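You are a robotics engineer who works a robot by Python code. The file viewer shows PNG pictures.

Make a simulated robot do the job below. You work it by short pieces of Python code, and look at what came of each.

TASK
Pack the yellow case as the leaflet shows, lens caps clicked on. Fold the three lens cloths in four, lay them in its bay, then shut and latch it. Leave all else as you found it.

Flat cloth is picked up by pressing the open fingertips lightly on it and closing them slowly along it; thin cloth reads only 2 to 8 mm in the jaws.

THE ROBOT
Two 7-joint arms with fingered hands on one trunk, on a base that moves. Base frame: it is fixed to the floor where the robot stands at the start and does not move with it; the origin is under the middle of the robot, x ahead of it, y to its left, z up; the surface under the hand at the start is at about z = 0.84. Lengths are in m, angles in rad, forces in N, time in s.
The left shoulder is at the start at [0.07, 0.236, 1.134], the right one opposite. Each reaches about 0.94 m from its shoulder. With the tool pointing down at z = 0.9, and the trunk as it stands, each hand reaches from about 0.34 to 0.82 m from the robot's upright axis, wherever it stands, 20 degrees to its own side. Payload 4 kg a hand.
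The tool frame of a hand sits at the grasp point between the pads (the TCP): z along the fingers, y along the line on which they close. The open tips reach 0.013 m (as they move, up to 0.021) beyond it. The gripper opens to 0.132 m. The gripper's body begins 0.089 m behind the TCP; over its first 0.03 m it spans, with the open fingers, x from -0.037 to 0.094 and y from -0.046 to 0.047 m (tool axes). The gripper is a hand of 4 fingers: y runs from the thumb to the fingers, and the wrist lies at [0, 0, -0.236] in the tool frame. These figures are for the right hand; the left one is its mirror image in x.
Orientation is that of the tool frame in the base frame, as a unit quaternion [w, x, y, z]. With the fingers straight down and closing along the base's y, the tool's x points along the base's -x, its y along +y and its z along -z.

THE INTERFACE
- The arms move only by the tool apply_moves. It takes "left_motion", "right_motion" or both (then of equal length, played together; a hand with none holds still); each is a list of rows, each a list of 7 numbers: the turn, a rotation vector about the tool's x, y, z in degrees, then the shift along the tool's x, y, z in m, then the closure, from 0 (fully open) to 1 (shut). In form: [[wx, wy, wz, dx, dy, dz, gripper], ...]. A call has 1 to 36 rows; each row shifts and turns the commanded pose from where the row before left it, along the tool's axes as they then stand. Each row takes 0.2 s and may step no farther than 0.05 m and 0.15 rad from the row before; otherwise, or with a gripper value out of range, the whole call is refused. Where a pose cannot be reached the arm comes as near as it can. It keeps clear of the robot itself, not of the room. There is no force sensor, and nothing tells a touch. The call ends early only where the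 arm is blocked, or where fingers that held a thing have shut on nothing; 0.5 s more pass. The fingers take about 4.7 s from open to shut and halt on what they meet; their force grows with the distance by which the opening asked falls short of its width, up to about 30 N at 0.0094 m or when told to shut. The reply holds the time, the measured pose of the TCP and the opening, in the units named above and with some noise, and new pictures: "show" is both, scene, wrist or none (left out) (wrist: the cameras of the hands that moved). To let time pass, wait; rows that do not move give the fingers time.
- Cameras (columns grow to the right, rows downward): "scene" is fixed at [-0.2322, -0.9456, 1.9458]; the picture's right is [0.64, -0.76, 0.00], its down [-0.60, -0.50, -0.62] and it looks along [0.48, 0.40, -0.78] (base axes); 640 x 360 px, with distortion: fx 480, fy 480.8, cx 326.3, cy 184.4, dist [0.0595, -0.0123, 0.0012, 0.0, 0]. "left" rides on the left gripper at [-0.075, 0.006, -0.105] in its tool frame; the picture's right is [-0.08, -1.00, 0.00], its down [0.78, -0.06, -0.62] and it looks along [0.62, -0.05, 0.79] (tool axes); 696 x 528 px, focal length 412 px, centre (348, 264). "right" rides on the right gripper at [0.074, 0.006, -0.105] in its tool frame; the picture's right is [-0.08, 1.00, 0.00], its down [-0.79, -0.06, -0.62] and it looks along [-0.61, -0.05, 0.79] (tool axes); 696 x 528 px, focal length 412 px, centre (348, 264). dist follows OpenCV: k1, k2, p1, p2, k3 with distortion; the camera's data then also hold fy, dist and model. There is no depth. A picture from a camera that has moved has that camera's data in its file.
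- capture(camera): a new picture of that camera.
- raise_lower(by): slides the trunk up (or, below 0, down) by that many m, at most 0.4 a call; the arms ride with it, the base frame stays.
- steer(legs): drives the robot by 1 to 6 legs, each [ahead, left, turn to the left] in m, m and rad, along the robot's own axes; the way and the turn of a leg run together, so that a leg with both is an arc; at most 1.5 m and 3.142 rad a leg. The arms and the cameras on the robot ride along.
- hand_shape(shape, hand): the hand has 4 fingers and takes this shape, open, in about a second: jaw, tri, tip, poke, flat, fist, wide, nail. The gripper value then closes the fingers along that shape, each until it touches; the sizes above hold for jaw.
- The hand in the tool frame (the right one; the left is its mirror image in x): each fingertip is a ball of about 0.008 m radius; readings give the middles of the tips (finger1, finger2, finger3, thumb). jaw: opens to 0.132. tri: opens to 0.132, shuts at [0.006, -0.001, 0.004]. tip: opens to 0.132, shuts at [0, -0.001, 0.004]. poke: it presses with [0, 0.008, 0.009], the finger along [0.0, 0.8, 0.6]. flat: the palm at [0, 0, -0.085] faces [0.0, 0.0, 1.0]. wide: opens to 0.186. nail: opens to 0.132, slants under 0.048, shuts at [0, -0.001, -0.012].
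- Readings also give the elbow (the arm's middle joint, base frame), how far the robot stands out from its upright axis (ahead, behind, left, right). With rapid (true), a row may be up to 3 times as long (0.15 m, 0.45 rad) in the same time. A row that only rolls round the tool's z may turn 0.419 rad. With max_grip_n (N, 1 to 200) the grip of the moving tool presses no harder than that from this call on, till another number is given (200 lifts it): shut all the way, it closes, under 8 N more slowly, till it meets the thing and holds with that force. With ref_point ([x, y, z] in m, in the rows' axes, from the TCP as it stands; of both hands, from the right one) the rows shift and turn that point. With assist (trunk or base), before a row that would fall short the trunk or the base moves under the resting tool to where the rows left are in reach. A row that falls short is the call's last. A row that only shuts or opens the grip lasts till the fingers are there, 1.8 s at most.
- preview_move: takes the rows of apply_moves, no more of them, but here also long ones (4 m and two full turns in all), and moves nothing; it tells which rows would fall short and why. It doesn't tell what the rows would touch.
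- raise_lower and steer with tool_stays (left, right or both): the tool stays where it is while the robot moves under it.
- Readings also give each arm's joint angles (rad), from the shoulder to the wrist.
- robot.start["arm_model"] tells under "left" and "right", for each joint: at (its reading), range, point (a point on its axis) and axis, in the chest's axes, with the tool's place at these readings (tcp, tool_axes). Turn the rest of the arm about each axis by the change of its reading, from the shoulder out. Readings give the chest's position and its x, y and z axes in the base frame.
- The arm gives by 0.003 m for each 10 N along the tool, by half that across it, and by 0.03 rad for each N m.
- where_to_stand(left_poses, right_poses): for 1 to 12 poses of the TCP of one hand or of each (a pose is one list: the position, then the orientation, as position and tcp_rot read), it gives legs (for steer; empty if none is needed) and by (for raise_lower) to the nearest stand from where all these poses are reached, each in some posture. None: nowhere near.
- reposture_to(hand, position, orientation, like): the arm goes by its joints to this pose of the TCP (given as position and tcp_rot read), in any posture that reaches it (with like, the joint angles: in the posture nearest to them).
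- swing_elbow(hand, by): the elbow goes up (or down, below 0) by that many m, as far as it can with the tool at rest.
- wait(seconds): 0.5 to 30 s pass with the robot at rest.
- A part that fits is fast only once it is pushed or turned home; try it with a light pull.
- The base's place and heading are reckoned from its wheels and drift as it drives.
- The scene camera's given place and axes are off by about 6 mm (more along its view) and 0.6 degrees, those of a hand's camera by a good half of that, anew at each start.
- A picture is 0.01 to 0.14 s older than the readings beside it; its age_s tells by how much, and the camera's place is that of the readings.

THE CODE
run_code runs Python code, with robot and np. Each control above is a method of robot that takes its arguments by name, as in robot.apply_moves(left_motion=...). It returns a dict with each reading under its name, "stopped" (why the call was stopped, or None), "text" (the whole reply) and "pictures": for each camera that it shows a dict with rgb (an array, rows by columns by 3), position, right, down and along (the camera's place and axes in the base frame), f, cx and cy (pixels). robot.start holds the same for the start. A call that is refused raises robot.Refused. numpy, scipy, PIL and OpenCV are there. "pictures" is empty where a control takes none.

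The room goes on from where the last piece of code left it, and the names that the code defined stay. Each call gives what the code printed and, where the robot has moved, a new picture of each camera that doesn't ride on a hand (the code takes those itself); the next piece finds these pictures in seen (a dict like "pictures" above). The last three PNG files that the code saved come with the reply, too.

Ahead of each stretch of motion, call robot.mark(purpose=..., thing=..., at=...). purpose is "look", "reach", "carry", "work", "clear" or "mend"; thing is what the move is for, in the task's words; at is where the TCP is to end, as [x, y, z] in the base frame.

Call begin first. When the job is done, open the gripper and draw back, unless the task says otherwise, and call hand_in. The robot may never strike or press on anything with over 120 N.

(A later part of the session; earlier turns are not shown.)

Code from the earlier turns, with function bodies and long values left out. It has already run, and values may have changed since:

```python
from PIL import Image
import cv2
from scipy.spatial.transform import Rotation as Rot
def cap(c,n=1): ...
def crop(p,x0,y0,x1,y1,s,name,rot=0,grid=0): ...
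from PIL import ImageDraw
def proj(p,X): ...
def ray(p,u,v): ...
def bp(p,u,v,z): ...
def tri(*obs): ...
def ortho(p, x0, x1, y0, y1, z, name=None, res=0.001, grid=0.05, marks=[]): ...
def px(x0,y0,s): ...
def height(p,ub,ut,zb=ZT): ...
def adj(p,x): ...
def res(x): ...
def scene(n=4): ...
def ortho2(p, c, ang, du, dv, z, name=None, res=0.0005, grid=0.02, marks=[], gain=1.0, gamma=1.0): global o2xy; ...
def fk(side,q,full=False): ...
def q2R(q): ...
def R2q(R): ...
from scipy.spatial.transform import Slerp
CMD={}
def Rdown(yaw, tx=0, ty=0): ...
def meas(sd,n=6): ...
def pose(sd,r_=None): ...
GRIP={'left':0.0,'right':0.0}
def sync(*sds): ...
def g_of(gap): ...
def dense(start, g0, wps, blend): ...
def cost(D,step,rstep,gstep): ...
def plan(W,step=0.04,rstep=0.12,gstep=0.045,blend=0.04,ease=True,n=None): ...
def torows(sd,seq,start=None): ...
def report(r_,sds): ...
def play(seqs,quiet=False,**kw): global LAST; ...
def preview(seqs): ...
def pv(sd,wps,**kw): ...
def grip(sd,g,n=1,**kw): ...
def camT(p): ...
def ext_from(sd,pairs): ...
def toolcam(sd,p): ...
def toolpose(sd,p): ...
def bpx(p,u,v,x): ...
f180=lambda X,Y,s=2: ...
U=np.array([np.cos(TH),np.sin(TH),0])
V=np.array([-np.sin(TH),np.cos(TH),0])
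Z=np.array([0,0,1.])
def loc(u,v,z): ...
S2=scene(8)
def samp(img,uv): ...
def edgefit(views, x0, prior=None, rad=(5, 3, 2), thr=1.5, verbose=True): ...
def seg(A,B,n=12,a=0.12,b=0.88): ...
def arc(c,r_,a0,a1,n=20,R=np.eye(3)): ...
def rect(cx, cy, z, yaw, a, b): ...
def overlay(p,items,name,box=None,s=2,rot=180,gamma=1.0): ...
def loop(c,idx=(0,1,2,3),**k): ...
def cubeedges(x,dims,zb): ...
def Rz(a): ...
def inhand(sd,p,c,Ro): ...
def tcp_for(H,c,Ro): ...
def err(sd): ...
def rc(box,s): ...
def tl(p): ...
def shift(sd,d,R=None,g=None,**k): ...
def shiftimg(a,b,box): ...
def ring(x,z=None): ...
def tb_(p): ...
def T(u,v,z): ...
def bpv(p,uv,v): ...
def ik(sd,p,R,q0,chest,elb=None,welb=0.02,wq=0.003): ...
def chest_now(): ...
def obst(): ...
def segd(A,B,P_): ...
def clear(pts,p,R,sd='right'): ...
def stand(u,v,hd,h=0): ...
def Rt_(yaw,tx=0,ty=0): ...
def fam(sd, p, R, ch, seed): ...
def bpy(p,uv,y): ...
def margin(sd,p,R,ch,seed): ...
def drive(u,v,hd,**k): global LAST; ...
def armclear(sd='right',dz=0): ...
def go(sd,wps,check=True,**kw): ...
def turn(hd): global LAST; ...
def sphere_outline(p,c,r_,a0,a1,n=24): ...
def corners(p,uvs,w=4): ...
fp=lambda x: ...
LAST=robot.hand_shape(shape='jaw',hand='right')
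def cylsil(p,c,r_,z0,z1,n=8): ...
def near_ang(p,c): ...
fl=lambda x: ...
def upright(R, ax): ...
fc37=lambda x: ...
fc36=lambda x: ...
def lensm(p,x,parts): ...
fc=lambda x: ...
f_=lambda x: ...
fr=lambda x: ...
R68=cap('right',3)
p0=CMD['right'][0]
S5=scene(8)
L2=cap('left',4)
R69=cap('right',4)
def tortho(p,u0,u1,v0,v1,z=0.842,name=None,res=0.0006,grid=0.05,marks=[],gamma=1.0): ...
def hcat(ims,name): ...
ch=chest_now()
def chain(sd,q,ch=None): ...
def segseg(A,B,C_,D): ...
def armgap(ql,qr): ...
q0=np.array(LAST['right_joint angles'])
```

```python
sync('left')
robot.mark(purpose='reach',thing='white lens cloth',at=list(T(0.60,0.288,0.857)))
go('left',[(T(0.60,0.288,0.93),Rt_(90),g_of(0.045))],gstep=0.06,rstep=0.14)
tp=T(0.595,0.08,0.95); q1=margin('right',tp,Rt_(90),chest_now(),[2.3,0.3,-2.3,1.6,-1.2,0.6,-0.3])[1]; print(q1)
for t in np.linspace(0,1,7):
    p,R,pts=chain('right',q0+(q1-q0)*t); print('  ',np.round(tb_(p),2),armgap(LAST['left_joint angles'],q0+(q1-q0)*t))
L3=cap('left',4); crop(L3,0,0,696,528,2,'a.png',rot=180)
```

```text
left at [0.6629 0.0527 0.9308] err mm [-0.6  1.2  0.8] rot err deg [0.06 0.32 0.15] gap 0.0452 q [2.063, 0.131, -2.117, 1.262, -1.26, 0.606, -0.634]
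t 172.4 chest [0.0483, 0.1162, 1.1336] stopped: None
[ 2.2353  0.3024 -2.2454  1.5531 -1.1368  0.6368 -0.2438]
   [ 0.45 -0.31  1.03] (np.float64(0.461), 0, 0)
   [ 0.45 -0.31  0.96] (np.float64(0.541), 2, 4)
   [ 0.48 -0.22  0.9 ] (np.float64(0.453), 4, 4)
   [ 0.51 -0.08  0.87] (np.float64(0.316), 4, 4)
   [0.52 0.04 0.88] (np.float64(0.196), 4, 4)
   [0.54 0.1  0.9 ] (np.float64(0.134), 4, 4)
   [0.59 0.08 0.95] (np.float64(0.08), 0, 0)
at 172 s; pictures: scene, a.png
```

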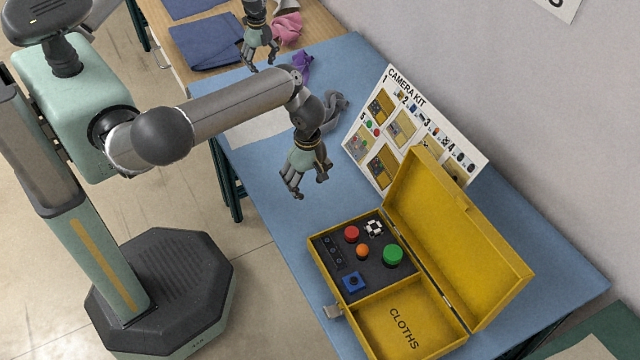

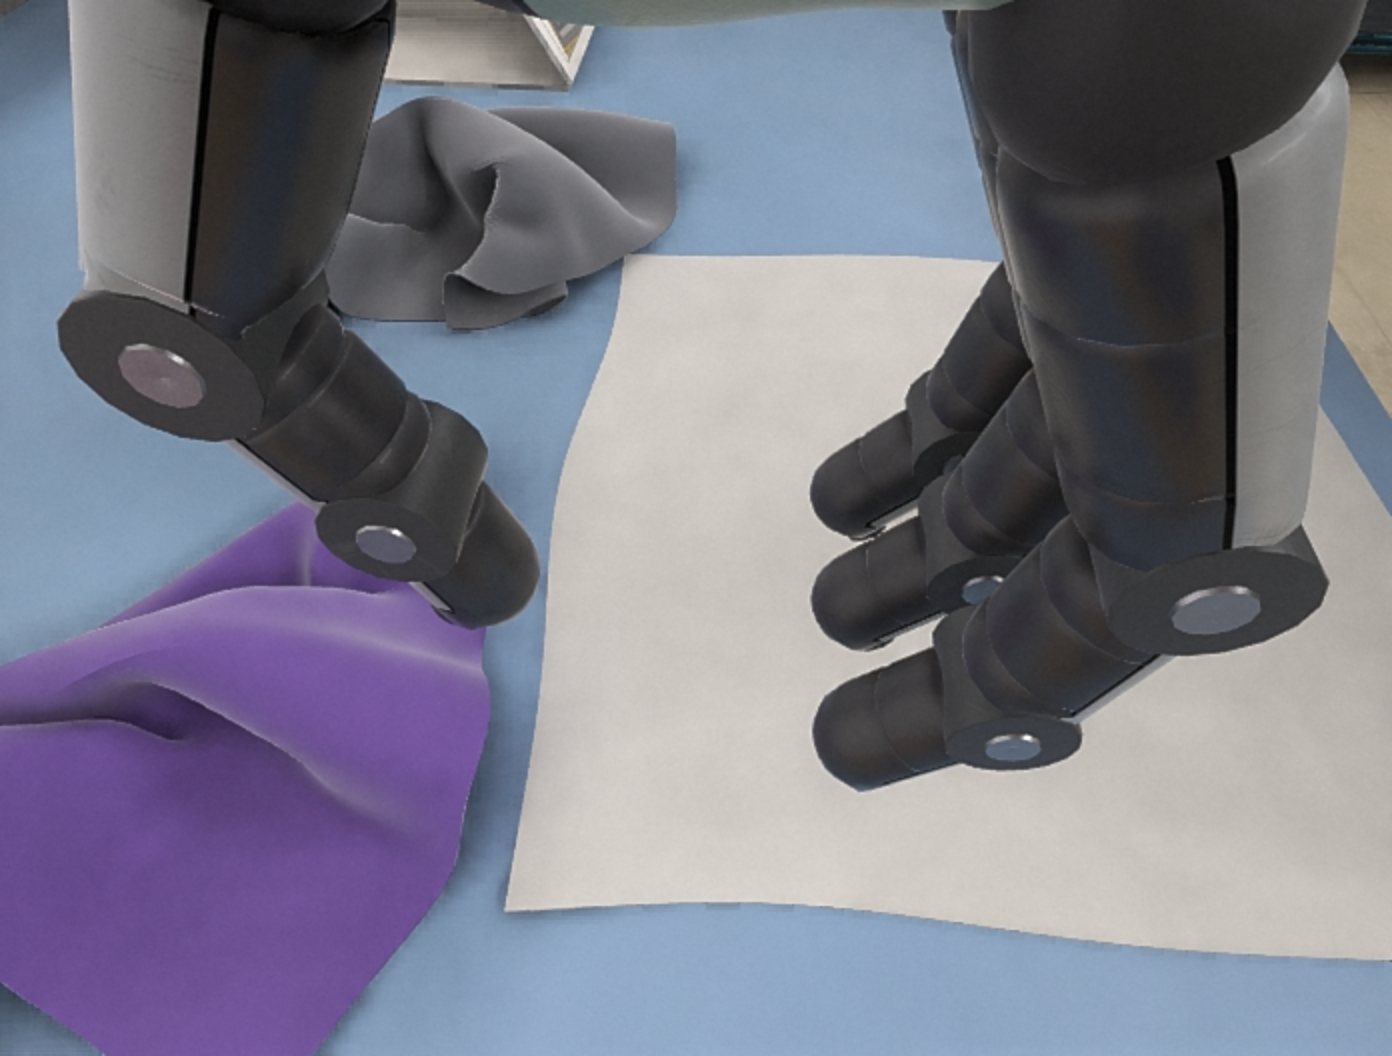

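```python
robot.mark(purpose='reach',thing='white lens cloth',at=list(T(0.60,0.086,0.857)))
tp=T(0.56,0.03,1.0); q1=margin('right',tp,Rt_(90),chest_now(),[2.3,0.3,-2.3,1.6,-1.2,0.6,-0.3])[1]; print(q1)
try:
    r_=robot.reposture_to(hand='right',position=[float(x) for x in tp],orientation=R2q(Rt_(90)),like=[float(x) for x in q1]); LAST=r_; sync('right'); print(r_['text'])
except robot.Refused as e: print('refused',e)
```

```text
[ 2.4139  0.434  -2.2801  1.7315 -1.1692  0.6912 -0.2536]
t: 178.3
left_position: [0.6631, 0.0531, 0.9307]
left_tcp_rot: [-0.002, -0.564, 0.826, -0.002]
left_finger_gap: 0.0452
left_shape: jaw
left_fingertips: [[-0.023, 0.03, 0.005], [0.0005, 0.0298, 0.0044], [0.0224, 0.0297, 0.0043], [0.0007, -0.0322, 0.003]]
left_joint angles: [2.063, 0.133, -2.115, 1.265, -1.26, 0.602, -0.63]
left_elbow: [0.4749, 0.2849, 1.285]
right_position: [0.5333, -0.1738, 1.0004]
right_tcp_rot: [0.0, -0.566, 0.824, 0.002]
right_finger_gap: 0.047
right_shape: jaw
right_fingertips: [[0.0228, 0.0308, 0.006], [0.0002, 0.0323, 0.0054], [-0.0229, 0.0315, 0.0049], [0.0001, -0.0326, 0.0017]]
right_joint angles: [2.4, 0.447, -2.253, 1.728, -1.197, 0.681, -0.267]
right_elbow: [0.263, -0.3019, 1.3602]
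trunk travel left (down, up): [-0.613, 0.327]
robot x, y, heading: [0.044, 0.1184, -0.217]
stands out: [0.69, 0.29, 0.34, 0.44]
chest position: [0.0495, 0.1169, 1.1341]
chest axes: [[0.9766, -0.2152, -0.004], [0.2152, 0.9766, 0.0005], [0.0038, -0.0014, 1.0]]
at 178 s; pictures: scene
```

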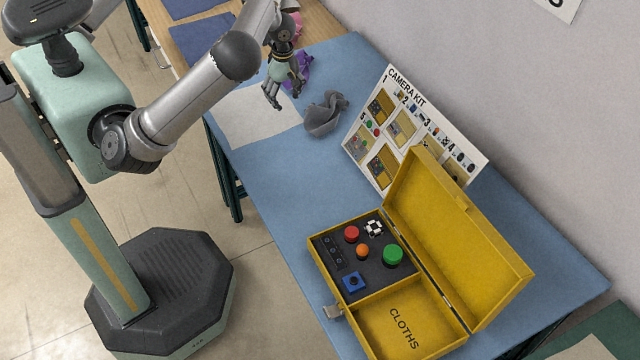

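```python
R70=cap('right',4); L3=cap('left',4)
hcat([tortho(L3,0.33,0.9,-0.08,0.45,res=0.0007),tortho(R70,0.33,0.9,-0.08,0.45,res=0.0007)],'b.png')
crop(R70,0,0,696,528,2,'a.png',rot=180)
print('left cam',[tb_(bp(L3,*f180(*q),0.842))[:2] for q in [(505,911),(624,255),(521,800),(546,600)]])
```

```text
left cam [array([0.6375, 0.3221]), array([0.6431, 0.0743]), array([0.639 , 0.2976]), array([0.6436, 0.2414])]
at 178 s; pictures: b.png, a.png
```

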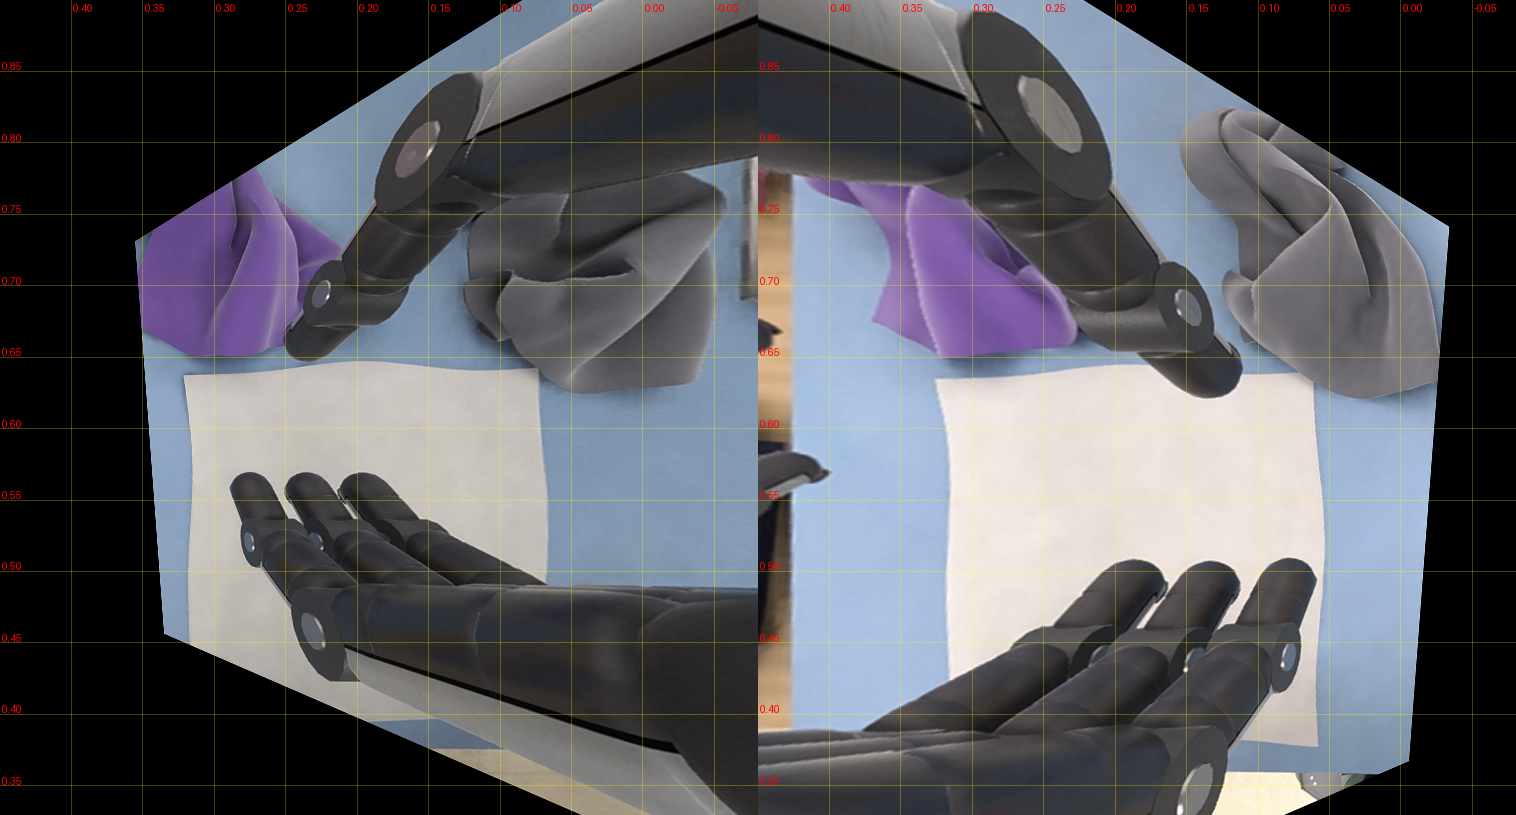

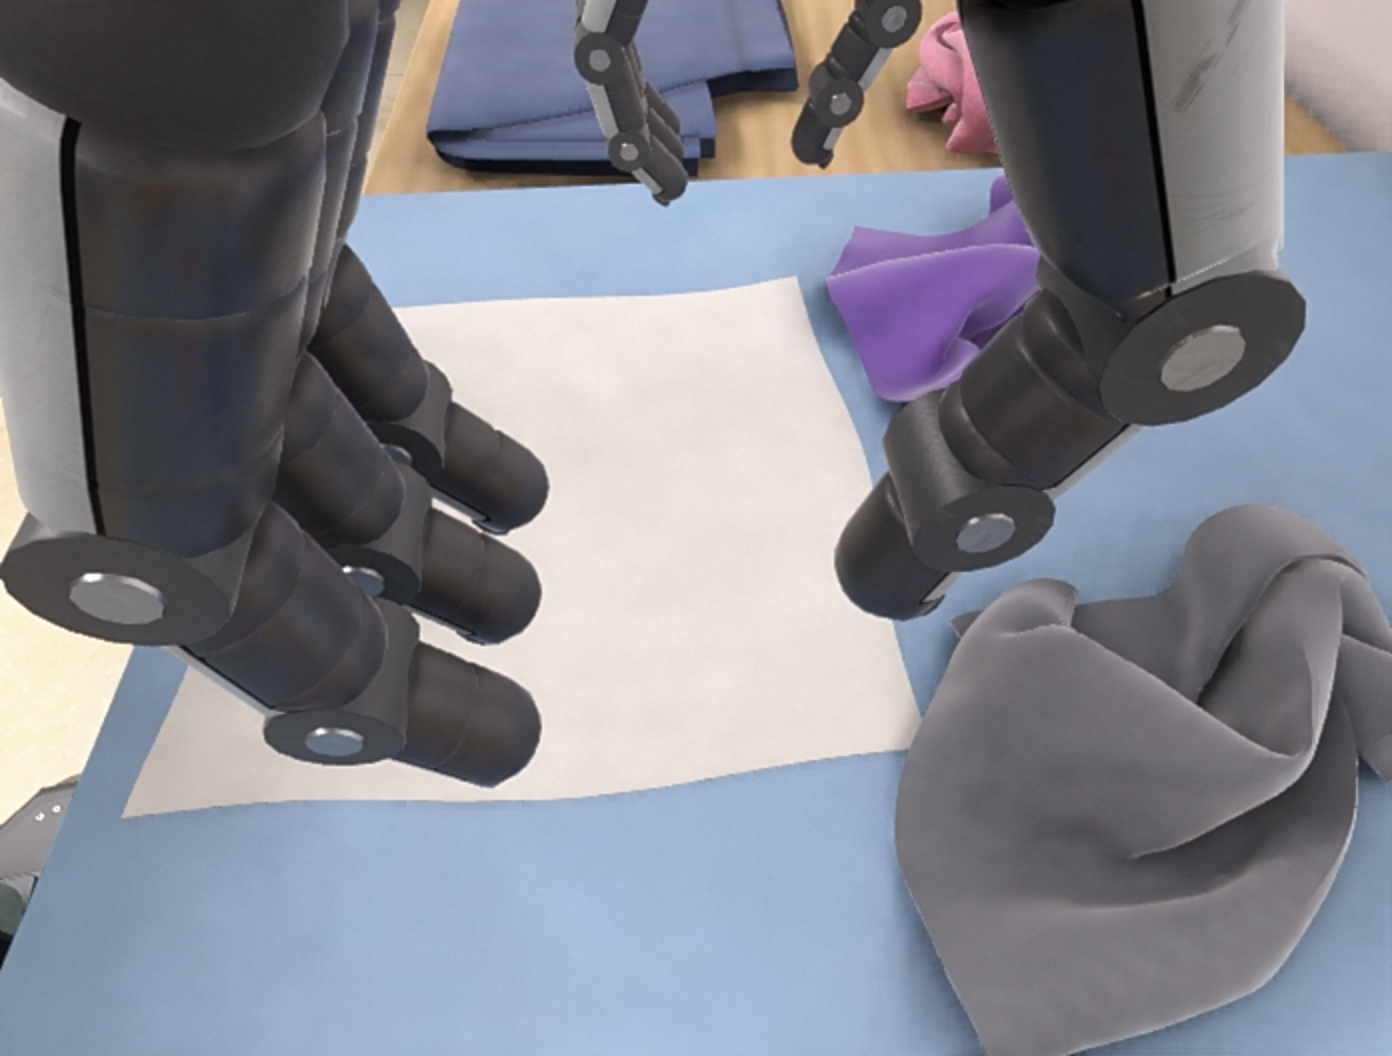

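```python
Rf=Rt_(90,tx=-1.5); g0=g_of(0.040)
PL=T(0.601,0.292,0); PR=T(0.600,0.089,0)
go(None,([(PL+0.90*Z,Rf,g0),(PL+0.868*Z,Rf,g0)],[(PR+0.90*Z-0.005*V,Rf,g0),(PR+0.868*Z,Rf,g0)]),step=0.035,blend=0.025)
eL,eR=err('left'),err('right')
go(None,([(PL+0.8565*Z-eL,)],[(PR+0.8565*Z-eR,)]),step=0.004,ease=False,check=False)
print('press',(err('left')-eL)*1000,(err('right')-eR)*1000,LAST['left_fingertips'],LAST['right_fingertips'])
def both(n=3,s=1.3,name='a.png'):
    global LP,RP
    LP=cap('left',n); RP=cap('right',n)
    hcat([Image.fromarray(p['rgb']).resize((int(696*s),int(528*s)),Image.BICUBIC).rotate(180) for p in (LP,RP)],name)
both()
```

```text
left at [0.6652 0.0559 0.8688] err mm [-0.7  1.   0.8] rot err deg [0.2  0.08 0.09] gap 0.0406 q [1.958, 0.126, -2.142, 1.248, -1.206, 0.541, -0.62]
right at [ 0.5916 -0.1348  0.8675] err mm [ 0.  -0.8 -0.5] rot err deg [-0.12  0.14  0.25] gap 0.0406 q [2.042, 0.3, -2.204, 1.503, -1.126, 0.501, -0.25]
t 180.2 chest [0.05, 0.1172, 1.1331] stopped: None
left at [0.6656 0.0552 0.8559] err mm [-1.   1.3  0.2] rot err deg [0.2  0.08 0.09] gap 0.0406 q [1.934, 0.122, -2.145, 1.241, -1.192, 0.525, -0.616]
right at [ 0.5922 -0.1335  0.8581] err mm [ 0.6 -0.3  1.1] rot err deg [0.29 0.14 0.15] gap 0.0406 q [2.025, 0.298, -2.204, 1.506, -1.114, 0.476, -0.241]
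t 181.8 chest [0.0497, 0.1173, 1.1331] stopped: None
press [-0.321   0.2978 -0.6   ] [0.6211 0.4979 1.6   ] [[-0.0223, 0.0279, 0.005], [0.0003, 0.0275, 0.0051], [0.0232, 0.0285, 0.0049], [-0.0004, -0.0297, 0.0037]] [[0.0225, 0.0274, 0.0049], [0.0004, 0.0279, 0.0051], [-0.023, 0.0277, 0.0054], [-0.0001, -0.0285, 0.0035]]
at 182 s; pictures: scene, a.png
```

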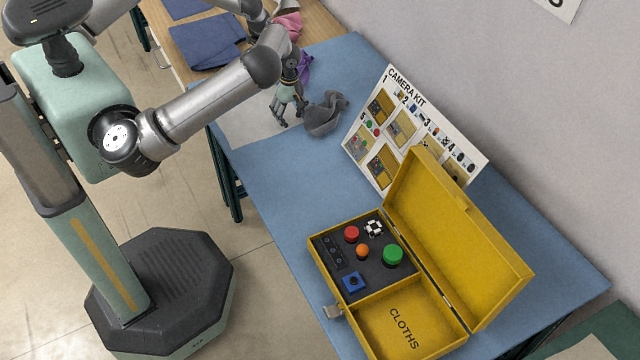

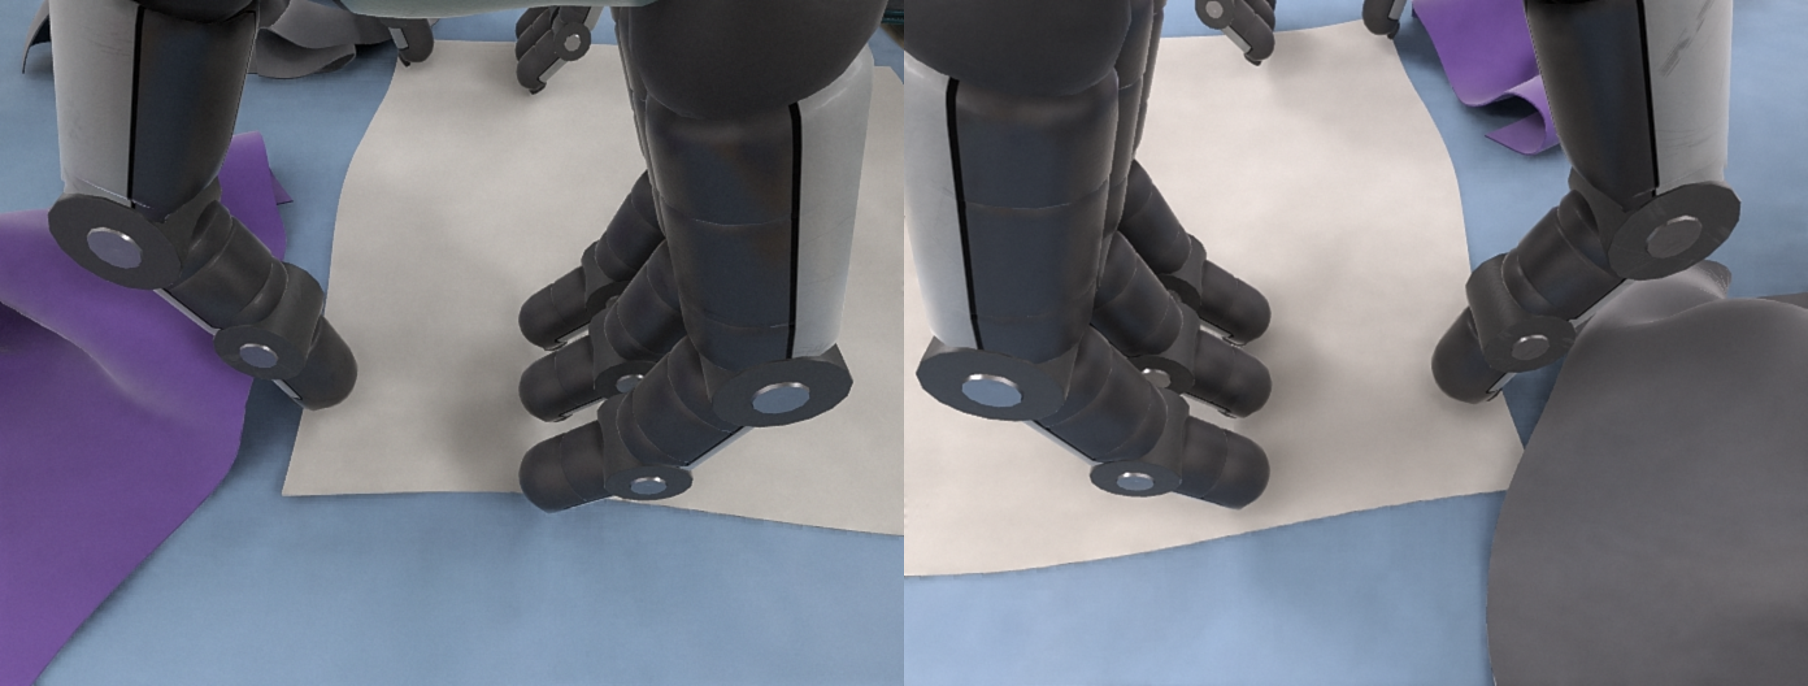

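```python
for i in range(4):
    go('left',[(CMD['left'][0]-0.003*Z-(0.002*U+0.002*V)*(i==0),)],step=0.003,ease=False,check=False,quiet=True)
    pr=(err('left')-eL)[2]; print(pose('left')[0],pr)
    if pr>0.001: break
both()
for sd,p in (('left',LP),('right',RP)):
    P_,R_=toolpose(sd,p); print(sd,[tb_(P_+R_@t)[:3] for t in LAST[sd+'_fingertips']])
```

```text
[0.6634 0.0532 0.8538] 0.00029999999999996696
[0.6632 0.0537 0.8516] 0.0010999999999999899
left [array([0.5706, 0.313 , 0.8472]), array([0.5711, 0.2904, 0.8471]), array([0.5701, 0.2675, 0.8473]), array([0.6283, 0.2912, 0.8473])]
right [array([0.5715, 0.0672, 0.8541]), array([0.5711, 0.0893, 0.8538]), array([0.5714, 0.1127, 0.8534]), array([0.6284, 0.0905, 0.8535])]
at 183 s; pictures: scene, a.png
```

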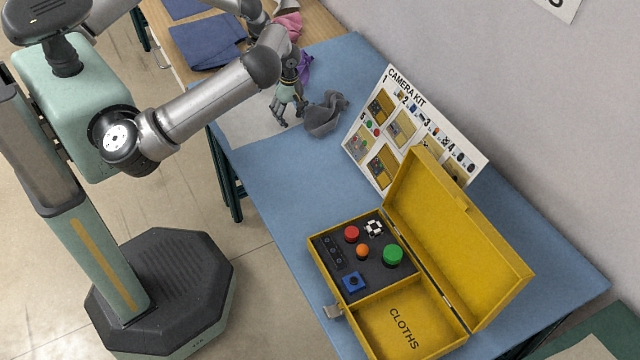

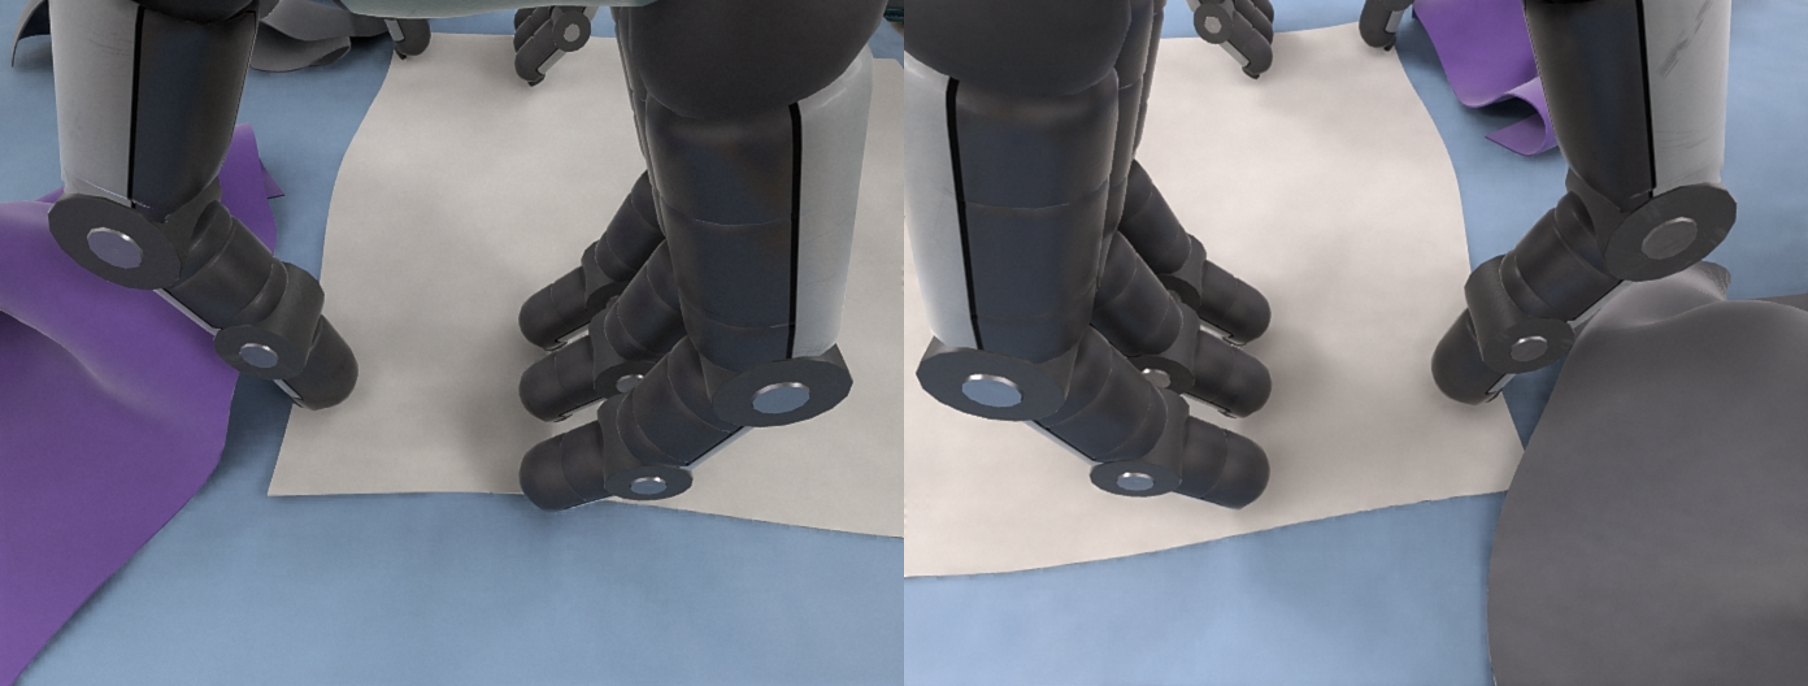

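```python
import inspect
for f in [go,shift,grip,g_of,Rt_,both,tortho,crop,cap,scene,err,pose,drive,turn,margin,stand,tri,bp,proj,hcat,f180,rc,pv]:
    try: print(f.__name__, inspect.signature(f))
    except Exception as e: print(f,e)
print(GRIP)
for sd in ['left','right']:
    print(sd, tb_(CMD[sd][0]), pose(sd))
both(2,1,'a')
S=scene(2)
tortho(S,0.3,1.0,-0.2,0.5,0.842,'s.png',0.001)
print({k:v for k,v in LAST.items() if k not in ('pictures','text')})
```

```text
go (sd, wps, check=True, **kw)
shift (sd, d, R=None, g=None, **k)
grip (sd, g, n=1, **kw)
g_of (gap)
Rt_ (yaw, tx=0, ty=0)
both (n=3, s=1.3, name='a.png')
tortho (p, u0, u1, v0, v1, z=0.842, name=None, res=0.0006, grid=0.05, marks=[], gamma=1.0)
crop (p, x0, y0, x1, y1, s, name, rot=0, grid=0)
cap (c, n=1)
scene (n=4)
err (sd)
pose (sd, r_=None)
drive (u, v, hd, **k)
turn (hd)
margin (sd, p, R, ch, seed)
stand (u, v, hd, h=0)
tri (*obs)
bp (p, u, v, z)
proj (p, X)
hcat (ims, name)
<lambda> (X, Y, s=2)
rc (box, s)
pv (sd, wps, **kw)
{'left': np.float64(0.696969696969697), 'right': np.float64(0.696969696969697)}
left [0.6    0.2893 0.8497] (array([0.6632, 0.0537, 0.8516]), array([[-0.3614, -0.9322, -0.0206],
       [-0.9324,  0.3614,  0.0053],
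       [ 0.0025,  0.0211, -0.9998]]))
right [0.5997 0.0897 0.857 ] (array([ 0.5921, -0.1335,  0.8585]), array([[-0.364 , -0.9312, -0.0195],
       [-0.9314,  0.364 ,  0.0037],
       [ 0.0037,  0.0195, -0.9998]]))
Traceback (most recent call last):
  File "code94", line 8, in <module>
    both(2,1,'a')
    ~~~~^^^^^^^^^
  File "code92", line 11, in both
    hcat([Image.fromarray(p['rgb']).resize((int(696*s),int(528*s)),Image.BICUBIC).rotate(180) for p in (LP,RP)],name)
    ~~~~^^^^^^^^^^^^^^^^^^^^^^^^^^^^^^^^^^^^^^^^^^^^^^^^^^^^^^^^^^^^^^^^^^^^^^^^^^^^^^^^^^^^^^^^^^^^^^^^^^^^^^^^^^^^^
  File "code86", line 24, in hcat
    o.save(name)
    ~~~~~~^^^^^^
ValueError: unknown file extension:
at 183 s; pictures: none, as the robot has not moved
```

```python
both(2,1.3,'a.png')
S=scene(2)
tortho(S,0.3,1.0,-0.2,0.5,0.842,'s.png',0.001)
print({k:v for k,v in LAST.items() if k not in ('pictures','text')})
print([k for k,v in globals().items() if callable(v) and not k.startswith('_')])
```

```text
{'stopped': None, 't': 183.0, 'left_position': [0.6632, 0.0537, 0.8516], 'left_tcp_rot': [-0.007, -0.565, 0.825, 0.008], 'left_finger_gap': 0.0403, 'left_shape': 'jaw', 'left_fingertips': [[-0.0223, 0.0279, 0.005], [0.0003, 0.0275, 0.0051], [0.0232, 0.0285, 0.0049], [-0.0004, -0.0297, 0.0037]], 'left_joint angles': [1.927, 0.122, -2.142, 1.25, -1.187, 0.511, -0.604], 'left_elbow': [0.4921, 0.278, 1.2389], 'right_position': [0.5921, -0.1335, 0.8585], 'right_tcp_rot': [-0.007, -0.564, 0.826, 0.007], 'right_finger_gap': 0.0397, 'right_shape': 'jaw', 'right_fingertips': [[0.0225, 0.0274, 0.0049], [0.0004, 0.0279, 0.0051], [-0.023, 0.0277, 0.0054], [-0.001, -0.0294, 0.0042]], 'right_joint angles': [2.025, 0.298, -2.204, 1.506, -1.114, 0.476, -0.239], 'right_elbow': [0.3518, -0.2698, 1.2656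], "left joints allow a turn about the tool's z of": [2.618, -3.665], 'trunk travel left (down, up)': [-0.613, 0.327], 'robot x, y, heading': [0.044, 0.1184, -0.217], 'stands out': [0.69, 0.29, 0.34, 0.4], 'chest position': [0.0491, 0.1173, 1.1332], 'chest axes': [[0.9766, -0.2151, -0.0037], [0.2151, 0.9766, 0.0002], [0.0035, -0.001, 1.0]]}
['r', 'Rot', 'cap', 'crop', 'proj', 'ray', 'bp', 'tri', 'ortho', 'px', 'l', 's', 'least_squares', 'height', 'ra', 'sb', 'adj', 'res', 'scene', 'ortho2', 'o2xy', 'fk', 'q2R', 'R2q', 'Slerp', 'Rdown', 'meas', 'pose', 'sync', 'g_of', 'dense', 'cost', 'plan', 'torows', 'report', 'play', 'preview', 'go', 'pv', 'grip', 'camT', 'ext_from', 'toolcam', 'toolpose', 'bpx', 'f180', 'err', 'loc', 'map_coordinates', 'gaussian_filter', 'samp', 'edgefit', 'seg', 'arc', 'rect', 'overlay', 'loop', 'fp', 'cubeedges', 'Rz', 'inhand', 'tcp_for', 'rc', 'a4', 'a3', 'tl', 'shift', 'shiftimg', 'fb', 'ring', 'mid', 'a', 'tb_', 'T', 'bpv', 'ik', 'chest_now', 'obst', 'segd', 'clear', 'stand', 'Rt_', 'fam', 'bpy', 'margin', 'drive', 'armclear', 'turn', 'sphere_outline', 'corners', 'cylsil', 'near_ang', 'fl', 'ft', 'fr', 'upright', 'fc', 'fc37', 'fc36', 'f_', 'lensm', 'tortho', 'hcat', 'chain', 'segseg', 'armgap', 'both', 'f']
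at 183 s; pictures: a.png, s.png
```

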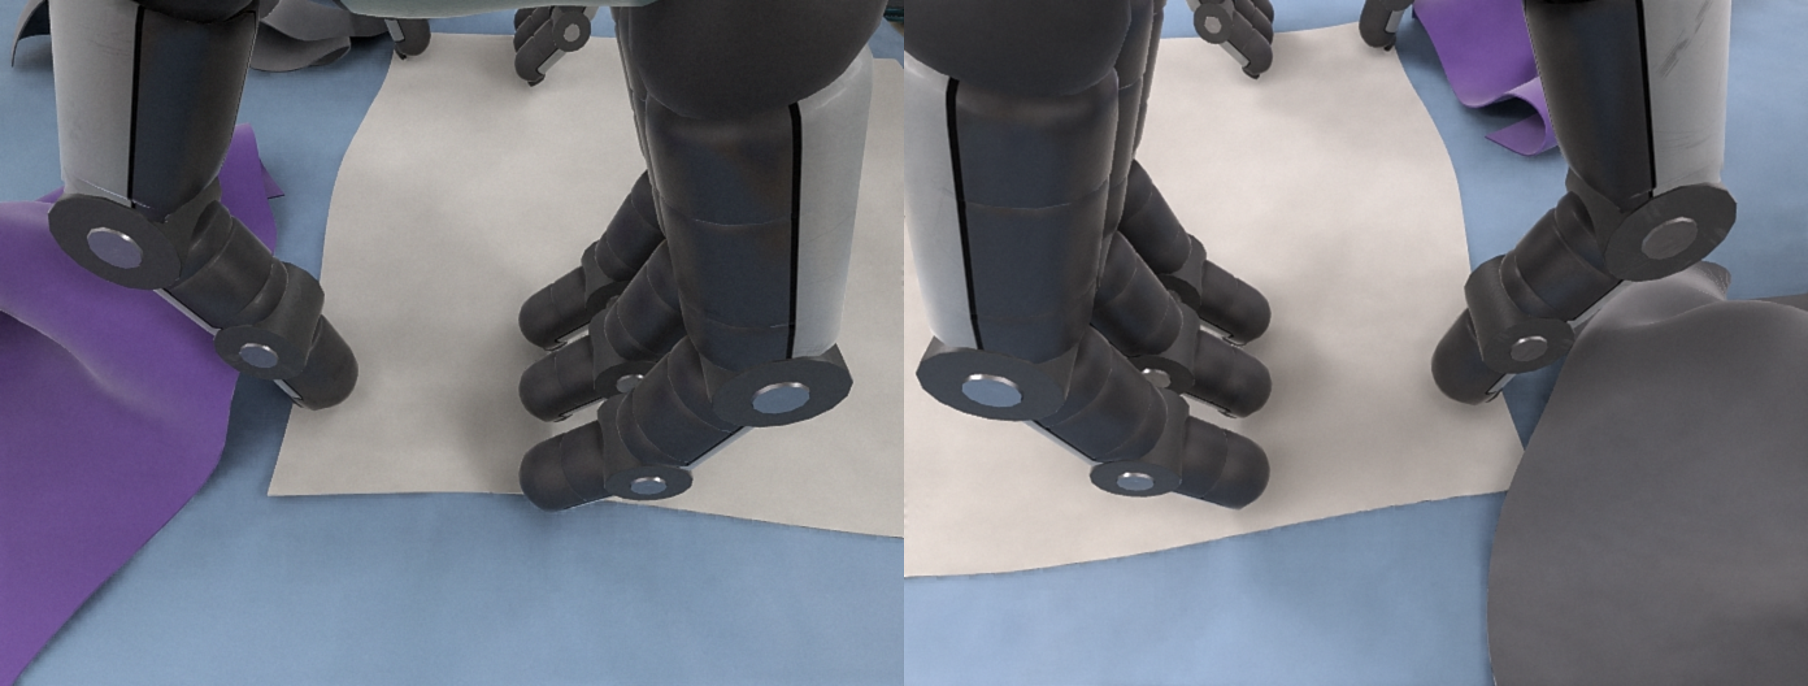

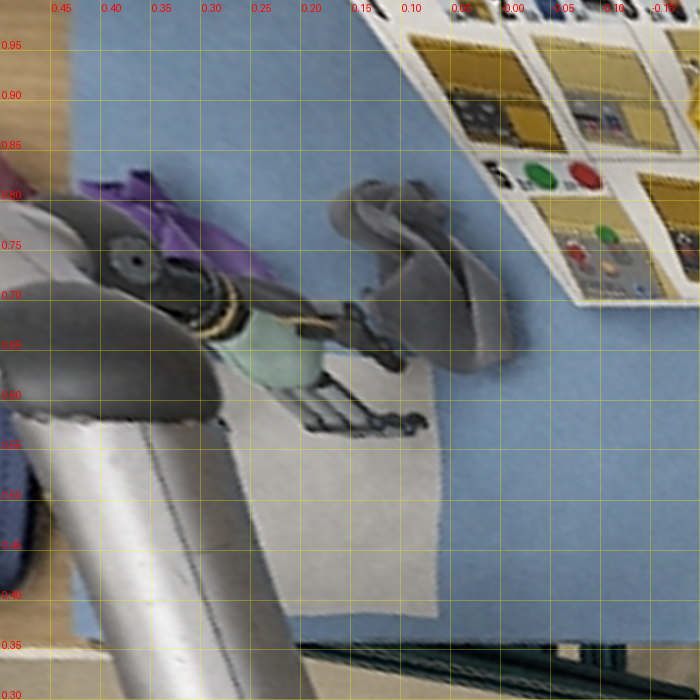

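```python
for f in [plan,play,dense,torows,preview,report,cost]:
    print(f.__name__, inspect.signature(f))
import dis
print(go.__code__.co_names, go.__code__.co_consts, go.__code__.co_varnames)
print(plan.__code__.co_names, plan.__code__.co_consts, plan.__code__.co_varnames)
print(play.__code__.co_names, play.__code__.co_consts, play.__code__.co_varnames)
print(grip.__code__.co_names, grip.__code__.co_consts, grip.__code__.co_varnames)
print(eL,eR,err('left'),err('right'))
```

```text
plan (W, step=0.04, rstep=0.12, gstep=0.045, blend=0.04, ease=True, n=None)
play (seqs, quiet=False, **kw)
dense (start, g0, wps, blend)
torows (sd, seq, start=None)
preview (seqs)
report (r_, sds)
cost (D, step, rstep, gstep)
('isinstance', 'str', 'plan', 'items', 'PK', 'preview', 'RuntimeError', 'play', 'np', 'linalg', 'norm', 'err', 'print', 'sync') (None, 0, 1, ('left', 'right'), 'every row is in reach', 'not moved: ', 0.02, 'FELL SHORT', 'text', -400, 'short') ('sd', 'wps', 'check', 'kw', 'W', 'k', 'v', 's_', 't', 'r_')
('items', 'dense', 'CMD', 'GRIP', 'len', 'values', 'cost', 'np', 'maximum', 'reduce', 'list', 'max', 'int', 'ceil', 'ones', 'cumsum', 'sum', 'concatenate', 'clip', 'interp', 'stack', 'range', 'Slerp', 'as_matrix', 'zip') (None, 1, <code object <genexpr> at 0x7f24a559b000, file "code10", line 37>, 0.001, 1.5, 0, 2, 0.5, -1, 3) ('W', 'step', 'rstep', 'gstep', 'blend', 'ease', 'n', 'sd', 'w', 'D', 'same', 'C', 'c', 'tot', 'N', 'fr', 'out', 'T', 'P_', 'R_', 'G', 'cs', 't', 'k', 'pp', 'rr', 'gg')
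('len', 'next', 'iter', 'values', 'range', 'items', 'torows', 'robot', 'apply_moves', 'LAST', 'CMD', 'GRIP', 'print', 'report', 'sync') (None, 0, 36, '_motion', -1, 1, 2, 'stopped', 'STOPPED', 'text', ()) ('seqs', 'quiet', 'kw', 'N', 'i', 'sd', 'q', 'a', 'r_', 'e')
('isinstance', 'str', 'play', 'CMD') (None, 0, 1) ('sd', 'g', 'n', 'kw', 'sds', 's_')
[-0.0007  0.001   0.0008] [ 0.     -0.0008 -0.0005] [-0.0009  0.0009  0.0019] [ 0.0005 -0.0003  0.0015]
at 183 s; pictures: none, as the robot has not moved
```

```python
def lin(W,n,**kw):
    seqs={}
    for sd,(p,R,g) in W.items():
        p0,R0=CMD[sd]; g0=GRIP[sd]
        p=p0 if p is None else np.array(p); R=R0 if R is None else R; g=g0 if g is None else g
        sl=Slerp([0,1],Rot.from_matrix([R0,R]))
        seqs[sd]=[(p0+(p-p0)*k/n, sl(k/n).as_matrix(), float(g0+(g-g0)*k/n)) for k in range(1,n+1)]
    return play(seqs,**kw)
robot.mark(purpose='work',thing='white lens cloth',at=[float(x) for x in CMD['right'][0]-0.018*U])
lin({sd:(CMD[sd][0]-0.018*U,None,1.0) for sd in ['left','right']},11,max_grip_n=30)
print(LAST['left_finger_gap'],LAST['right_finger_gap'],LAST['left_fingertips'],LAST['right_fingertips'],err('left'),err('right'))
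both(2,1.3,'a.png')
```

```text
left at [0.6466 0.0594 0.8524] err mm [-0.7  0.1  2.7] rot err deg [ 0.2   0.08 -0.01] gap 0.0 q [1.939, 0.168, -2.112, 1.349, -1.19, 0.473, -0.557]
right at [ 0.5751 -0.1271  0.8585] err mm [ 0.3 -0.4  1.5] rot err deg [0.2  0.08 0.15] gap 0.0 q [2.033, 0.328, -2.182, 1.585, -1.121, 0.449, -0.195]
t 185.8 chest [0.0492, 0.1172, 1.1332] stopped: None
0.0 0.0 [[-0.0234, 0.0041, 0.0053], [0.0001, 0.007, 0.0066], [0.024, 0.0036, 0.0068], [-0.0004, -0.0056, 0.0039]] [[0.0232, 0.0017, 0.0049], [-0.0003, 0.0044, 0.0069], [-0.0232, 0.0028, 0.0051], [-0.0005, -0.0075, 0.0055]] [-0.0007  0.0001  0.0027] [ 0.0003 -0.0004  0.0015]
at 186 s; pictures: scene, a.png
```

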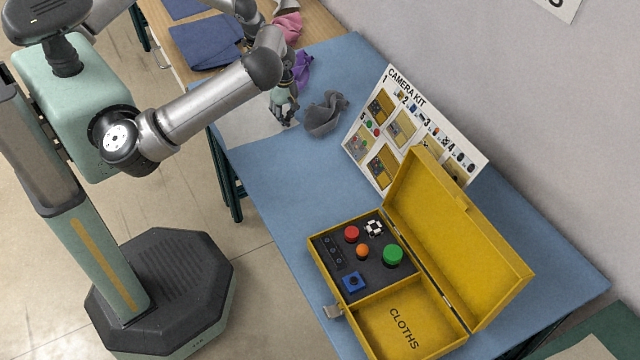

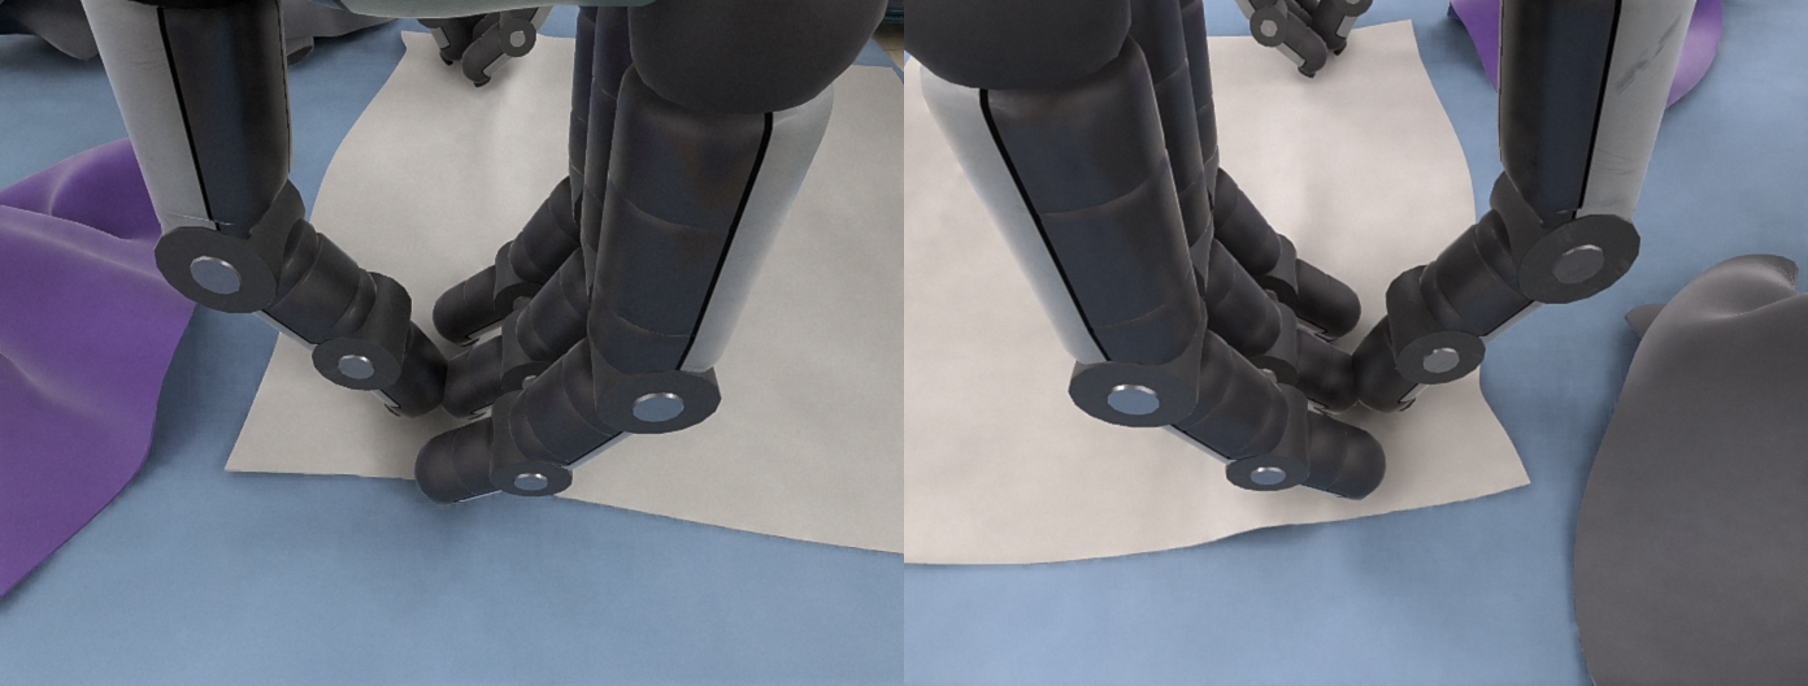

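```python
S=scene(3)
tortho(S,0.3,0.75,-0.05,0.4,0.842,'s.png',0.0006)
LP=cap('left',4);RP=cap('right',4)
a=Image.fromarray(LP['rgb']).rotate(180).crop((150,220,470,440)).resize((960,660),Image.BICUBIC)
b=Image.fromarray(RP['rgb']).rotate(180).crop((200,220,520,440)).resize((960,660),Image.BICUBIC)
hcat([a,b],'a.png')
```

```text
at 186 s; pictures: s.png, a.png
```

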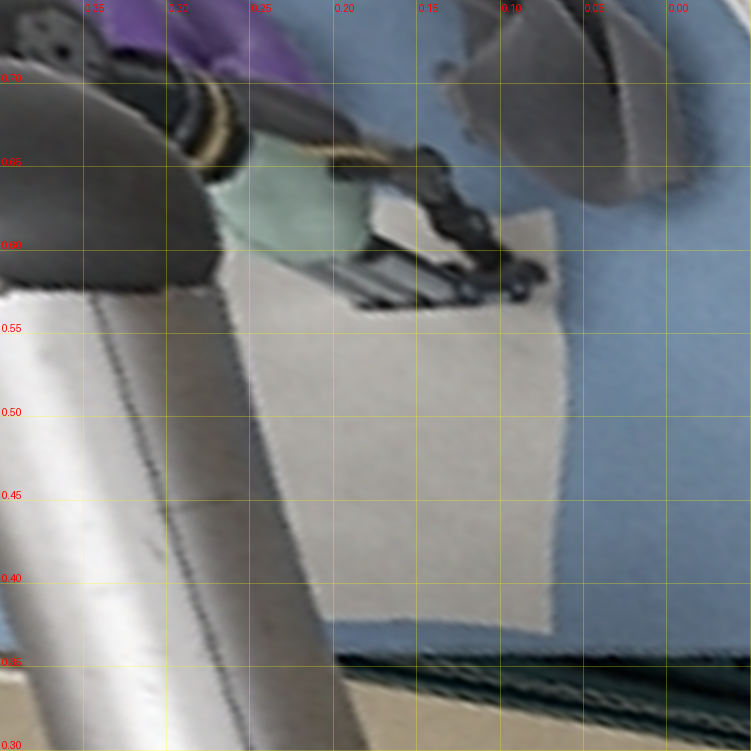

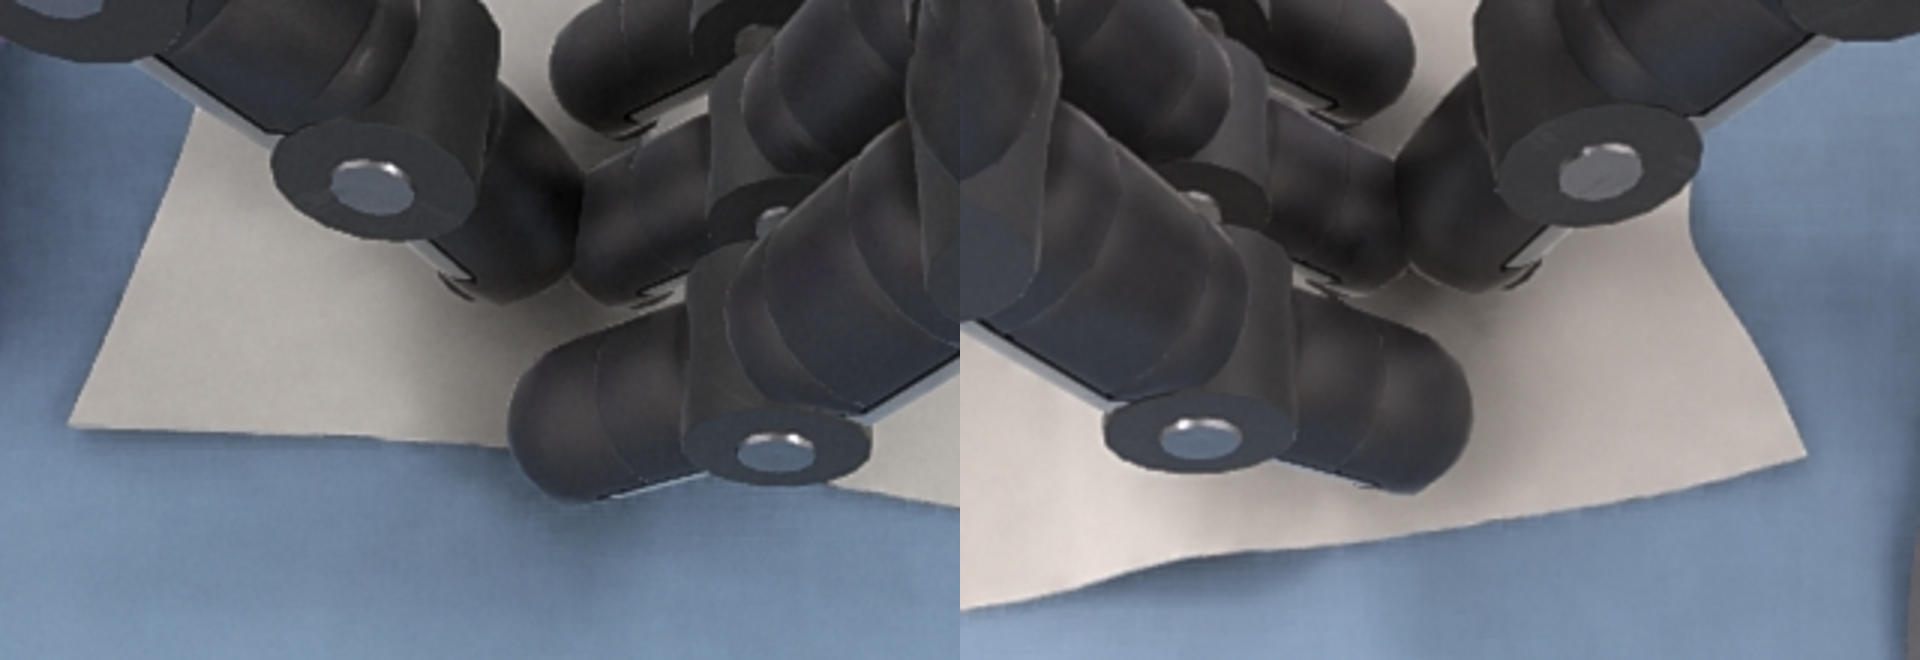

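```python
Rf=Rt_(90,tx=-0.8)
PL=T(0.496,0.277,0.876); PR=T(0.496,0.105,0.882)
robot.mark(purpose='mend',thing='white lens cloth',at=[float(x) for x in PR])
def w_(sd,P): 
    return [(CMD[sd][0]+0.014*Z,None,0.95),(P,Rf,g_of(0.085))]
go(None,(w_('left',PL),w_('right',PR)),gstep=0.06,blend=0.012)
print(armgap(LAST['left_joint angles'],LAST['right_joint angles']))
print(LAST['left_fingertips'],LAST['right_fingertips'])
both(3,1.3,'a.png')
a=tortho(LP,0.33,0.68,0.02,0.37,0.843,'l.png',0.0005)
b=tortho(RP,0.33,0.68,0.02,0.37,0.840,'r.png',0.0005)
hcat([Image.open('l.png'),Image.open('r.png')],'b.png')
import os; os.remove('l.png'); os.remove('r.png')
```

```text
left at [0.5624 0.0801 0.8768] err mm [-0.2  1.2  0.8] rot err deg [ 0.13 -0.04 -0.01] gap 0.0525 q [2.019, 0.321, -2.004, 1.766, -1.215, 0.37, -0.307]
right at [ 0.5009 -0.0817  0.8816] err mm [ 0.5 -0.2 -0.4] rot err deg [0.23 0.02 0.15] gap 0.0516 q [2.101, 0.393, -2.068, 1.911, -1.145, 0.375, 0.063]
t 188.7 chest [0.0493, 0.1176, 1.1344] stopped: None
(np.float64(0.072), 0, 0)
[[-0.0228, 0.0348, 0.0044], [0.0, 0.0347, 0.0048], [0.0239, 0.0354, 0.0066], [0.0001, -0.036, 0.0037]] [[0.0231, 0.0348, 0.0047], [-0.0003, 0.0348, 0.0058], [-0.0234, 0.0346, 0.005], [0.0, -0.0349, 0.0039]]
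at 189 s; pictures: scene, a.png, b.png
```

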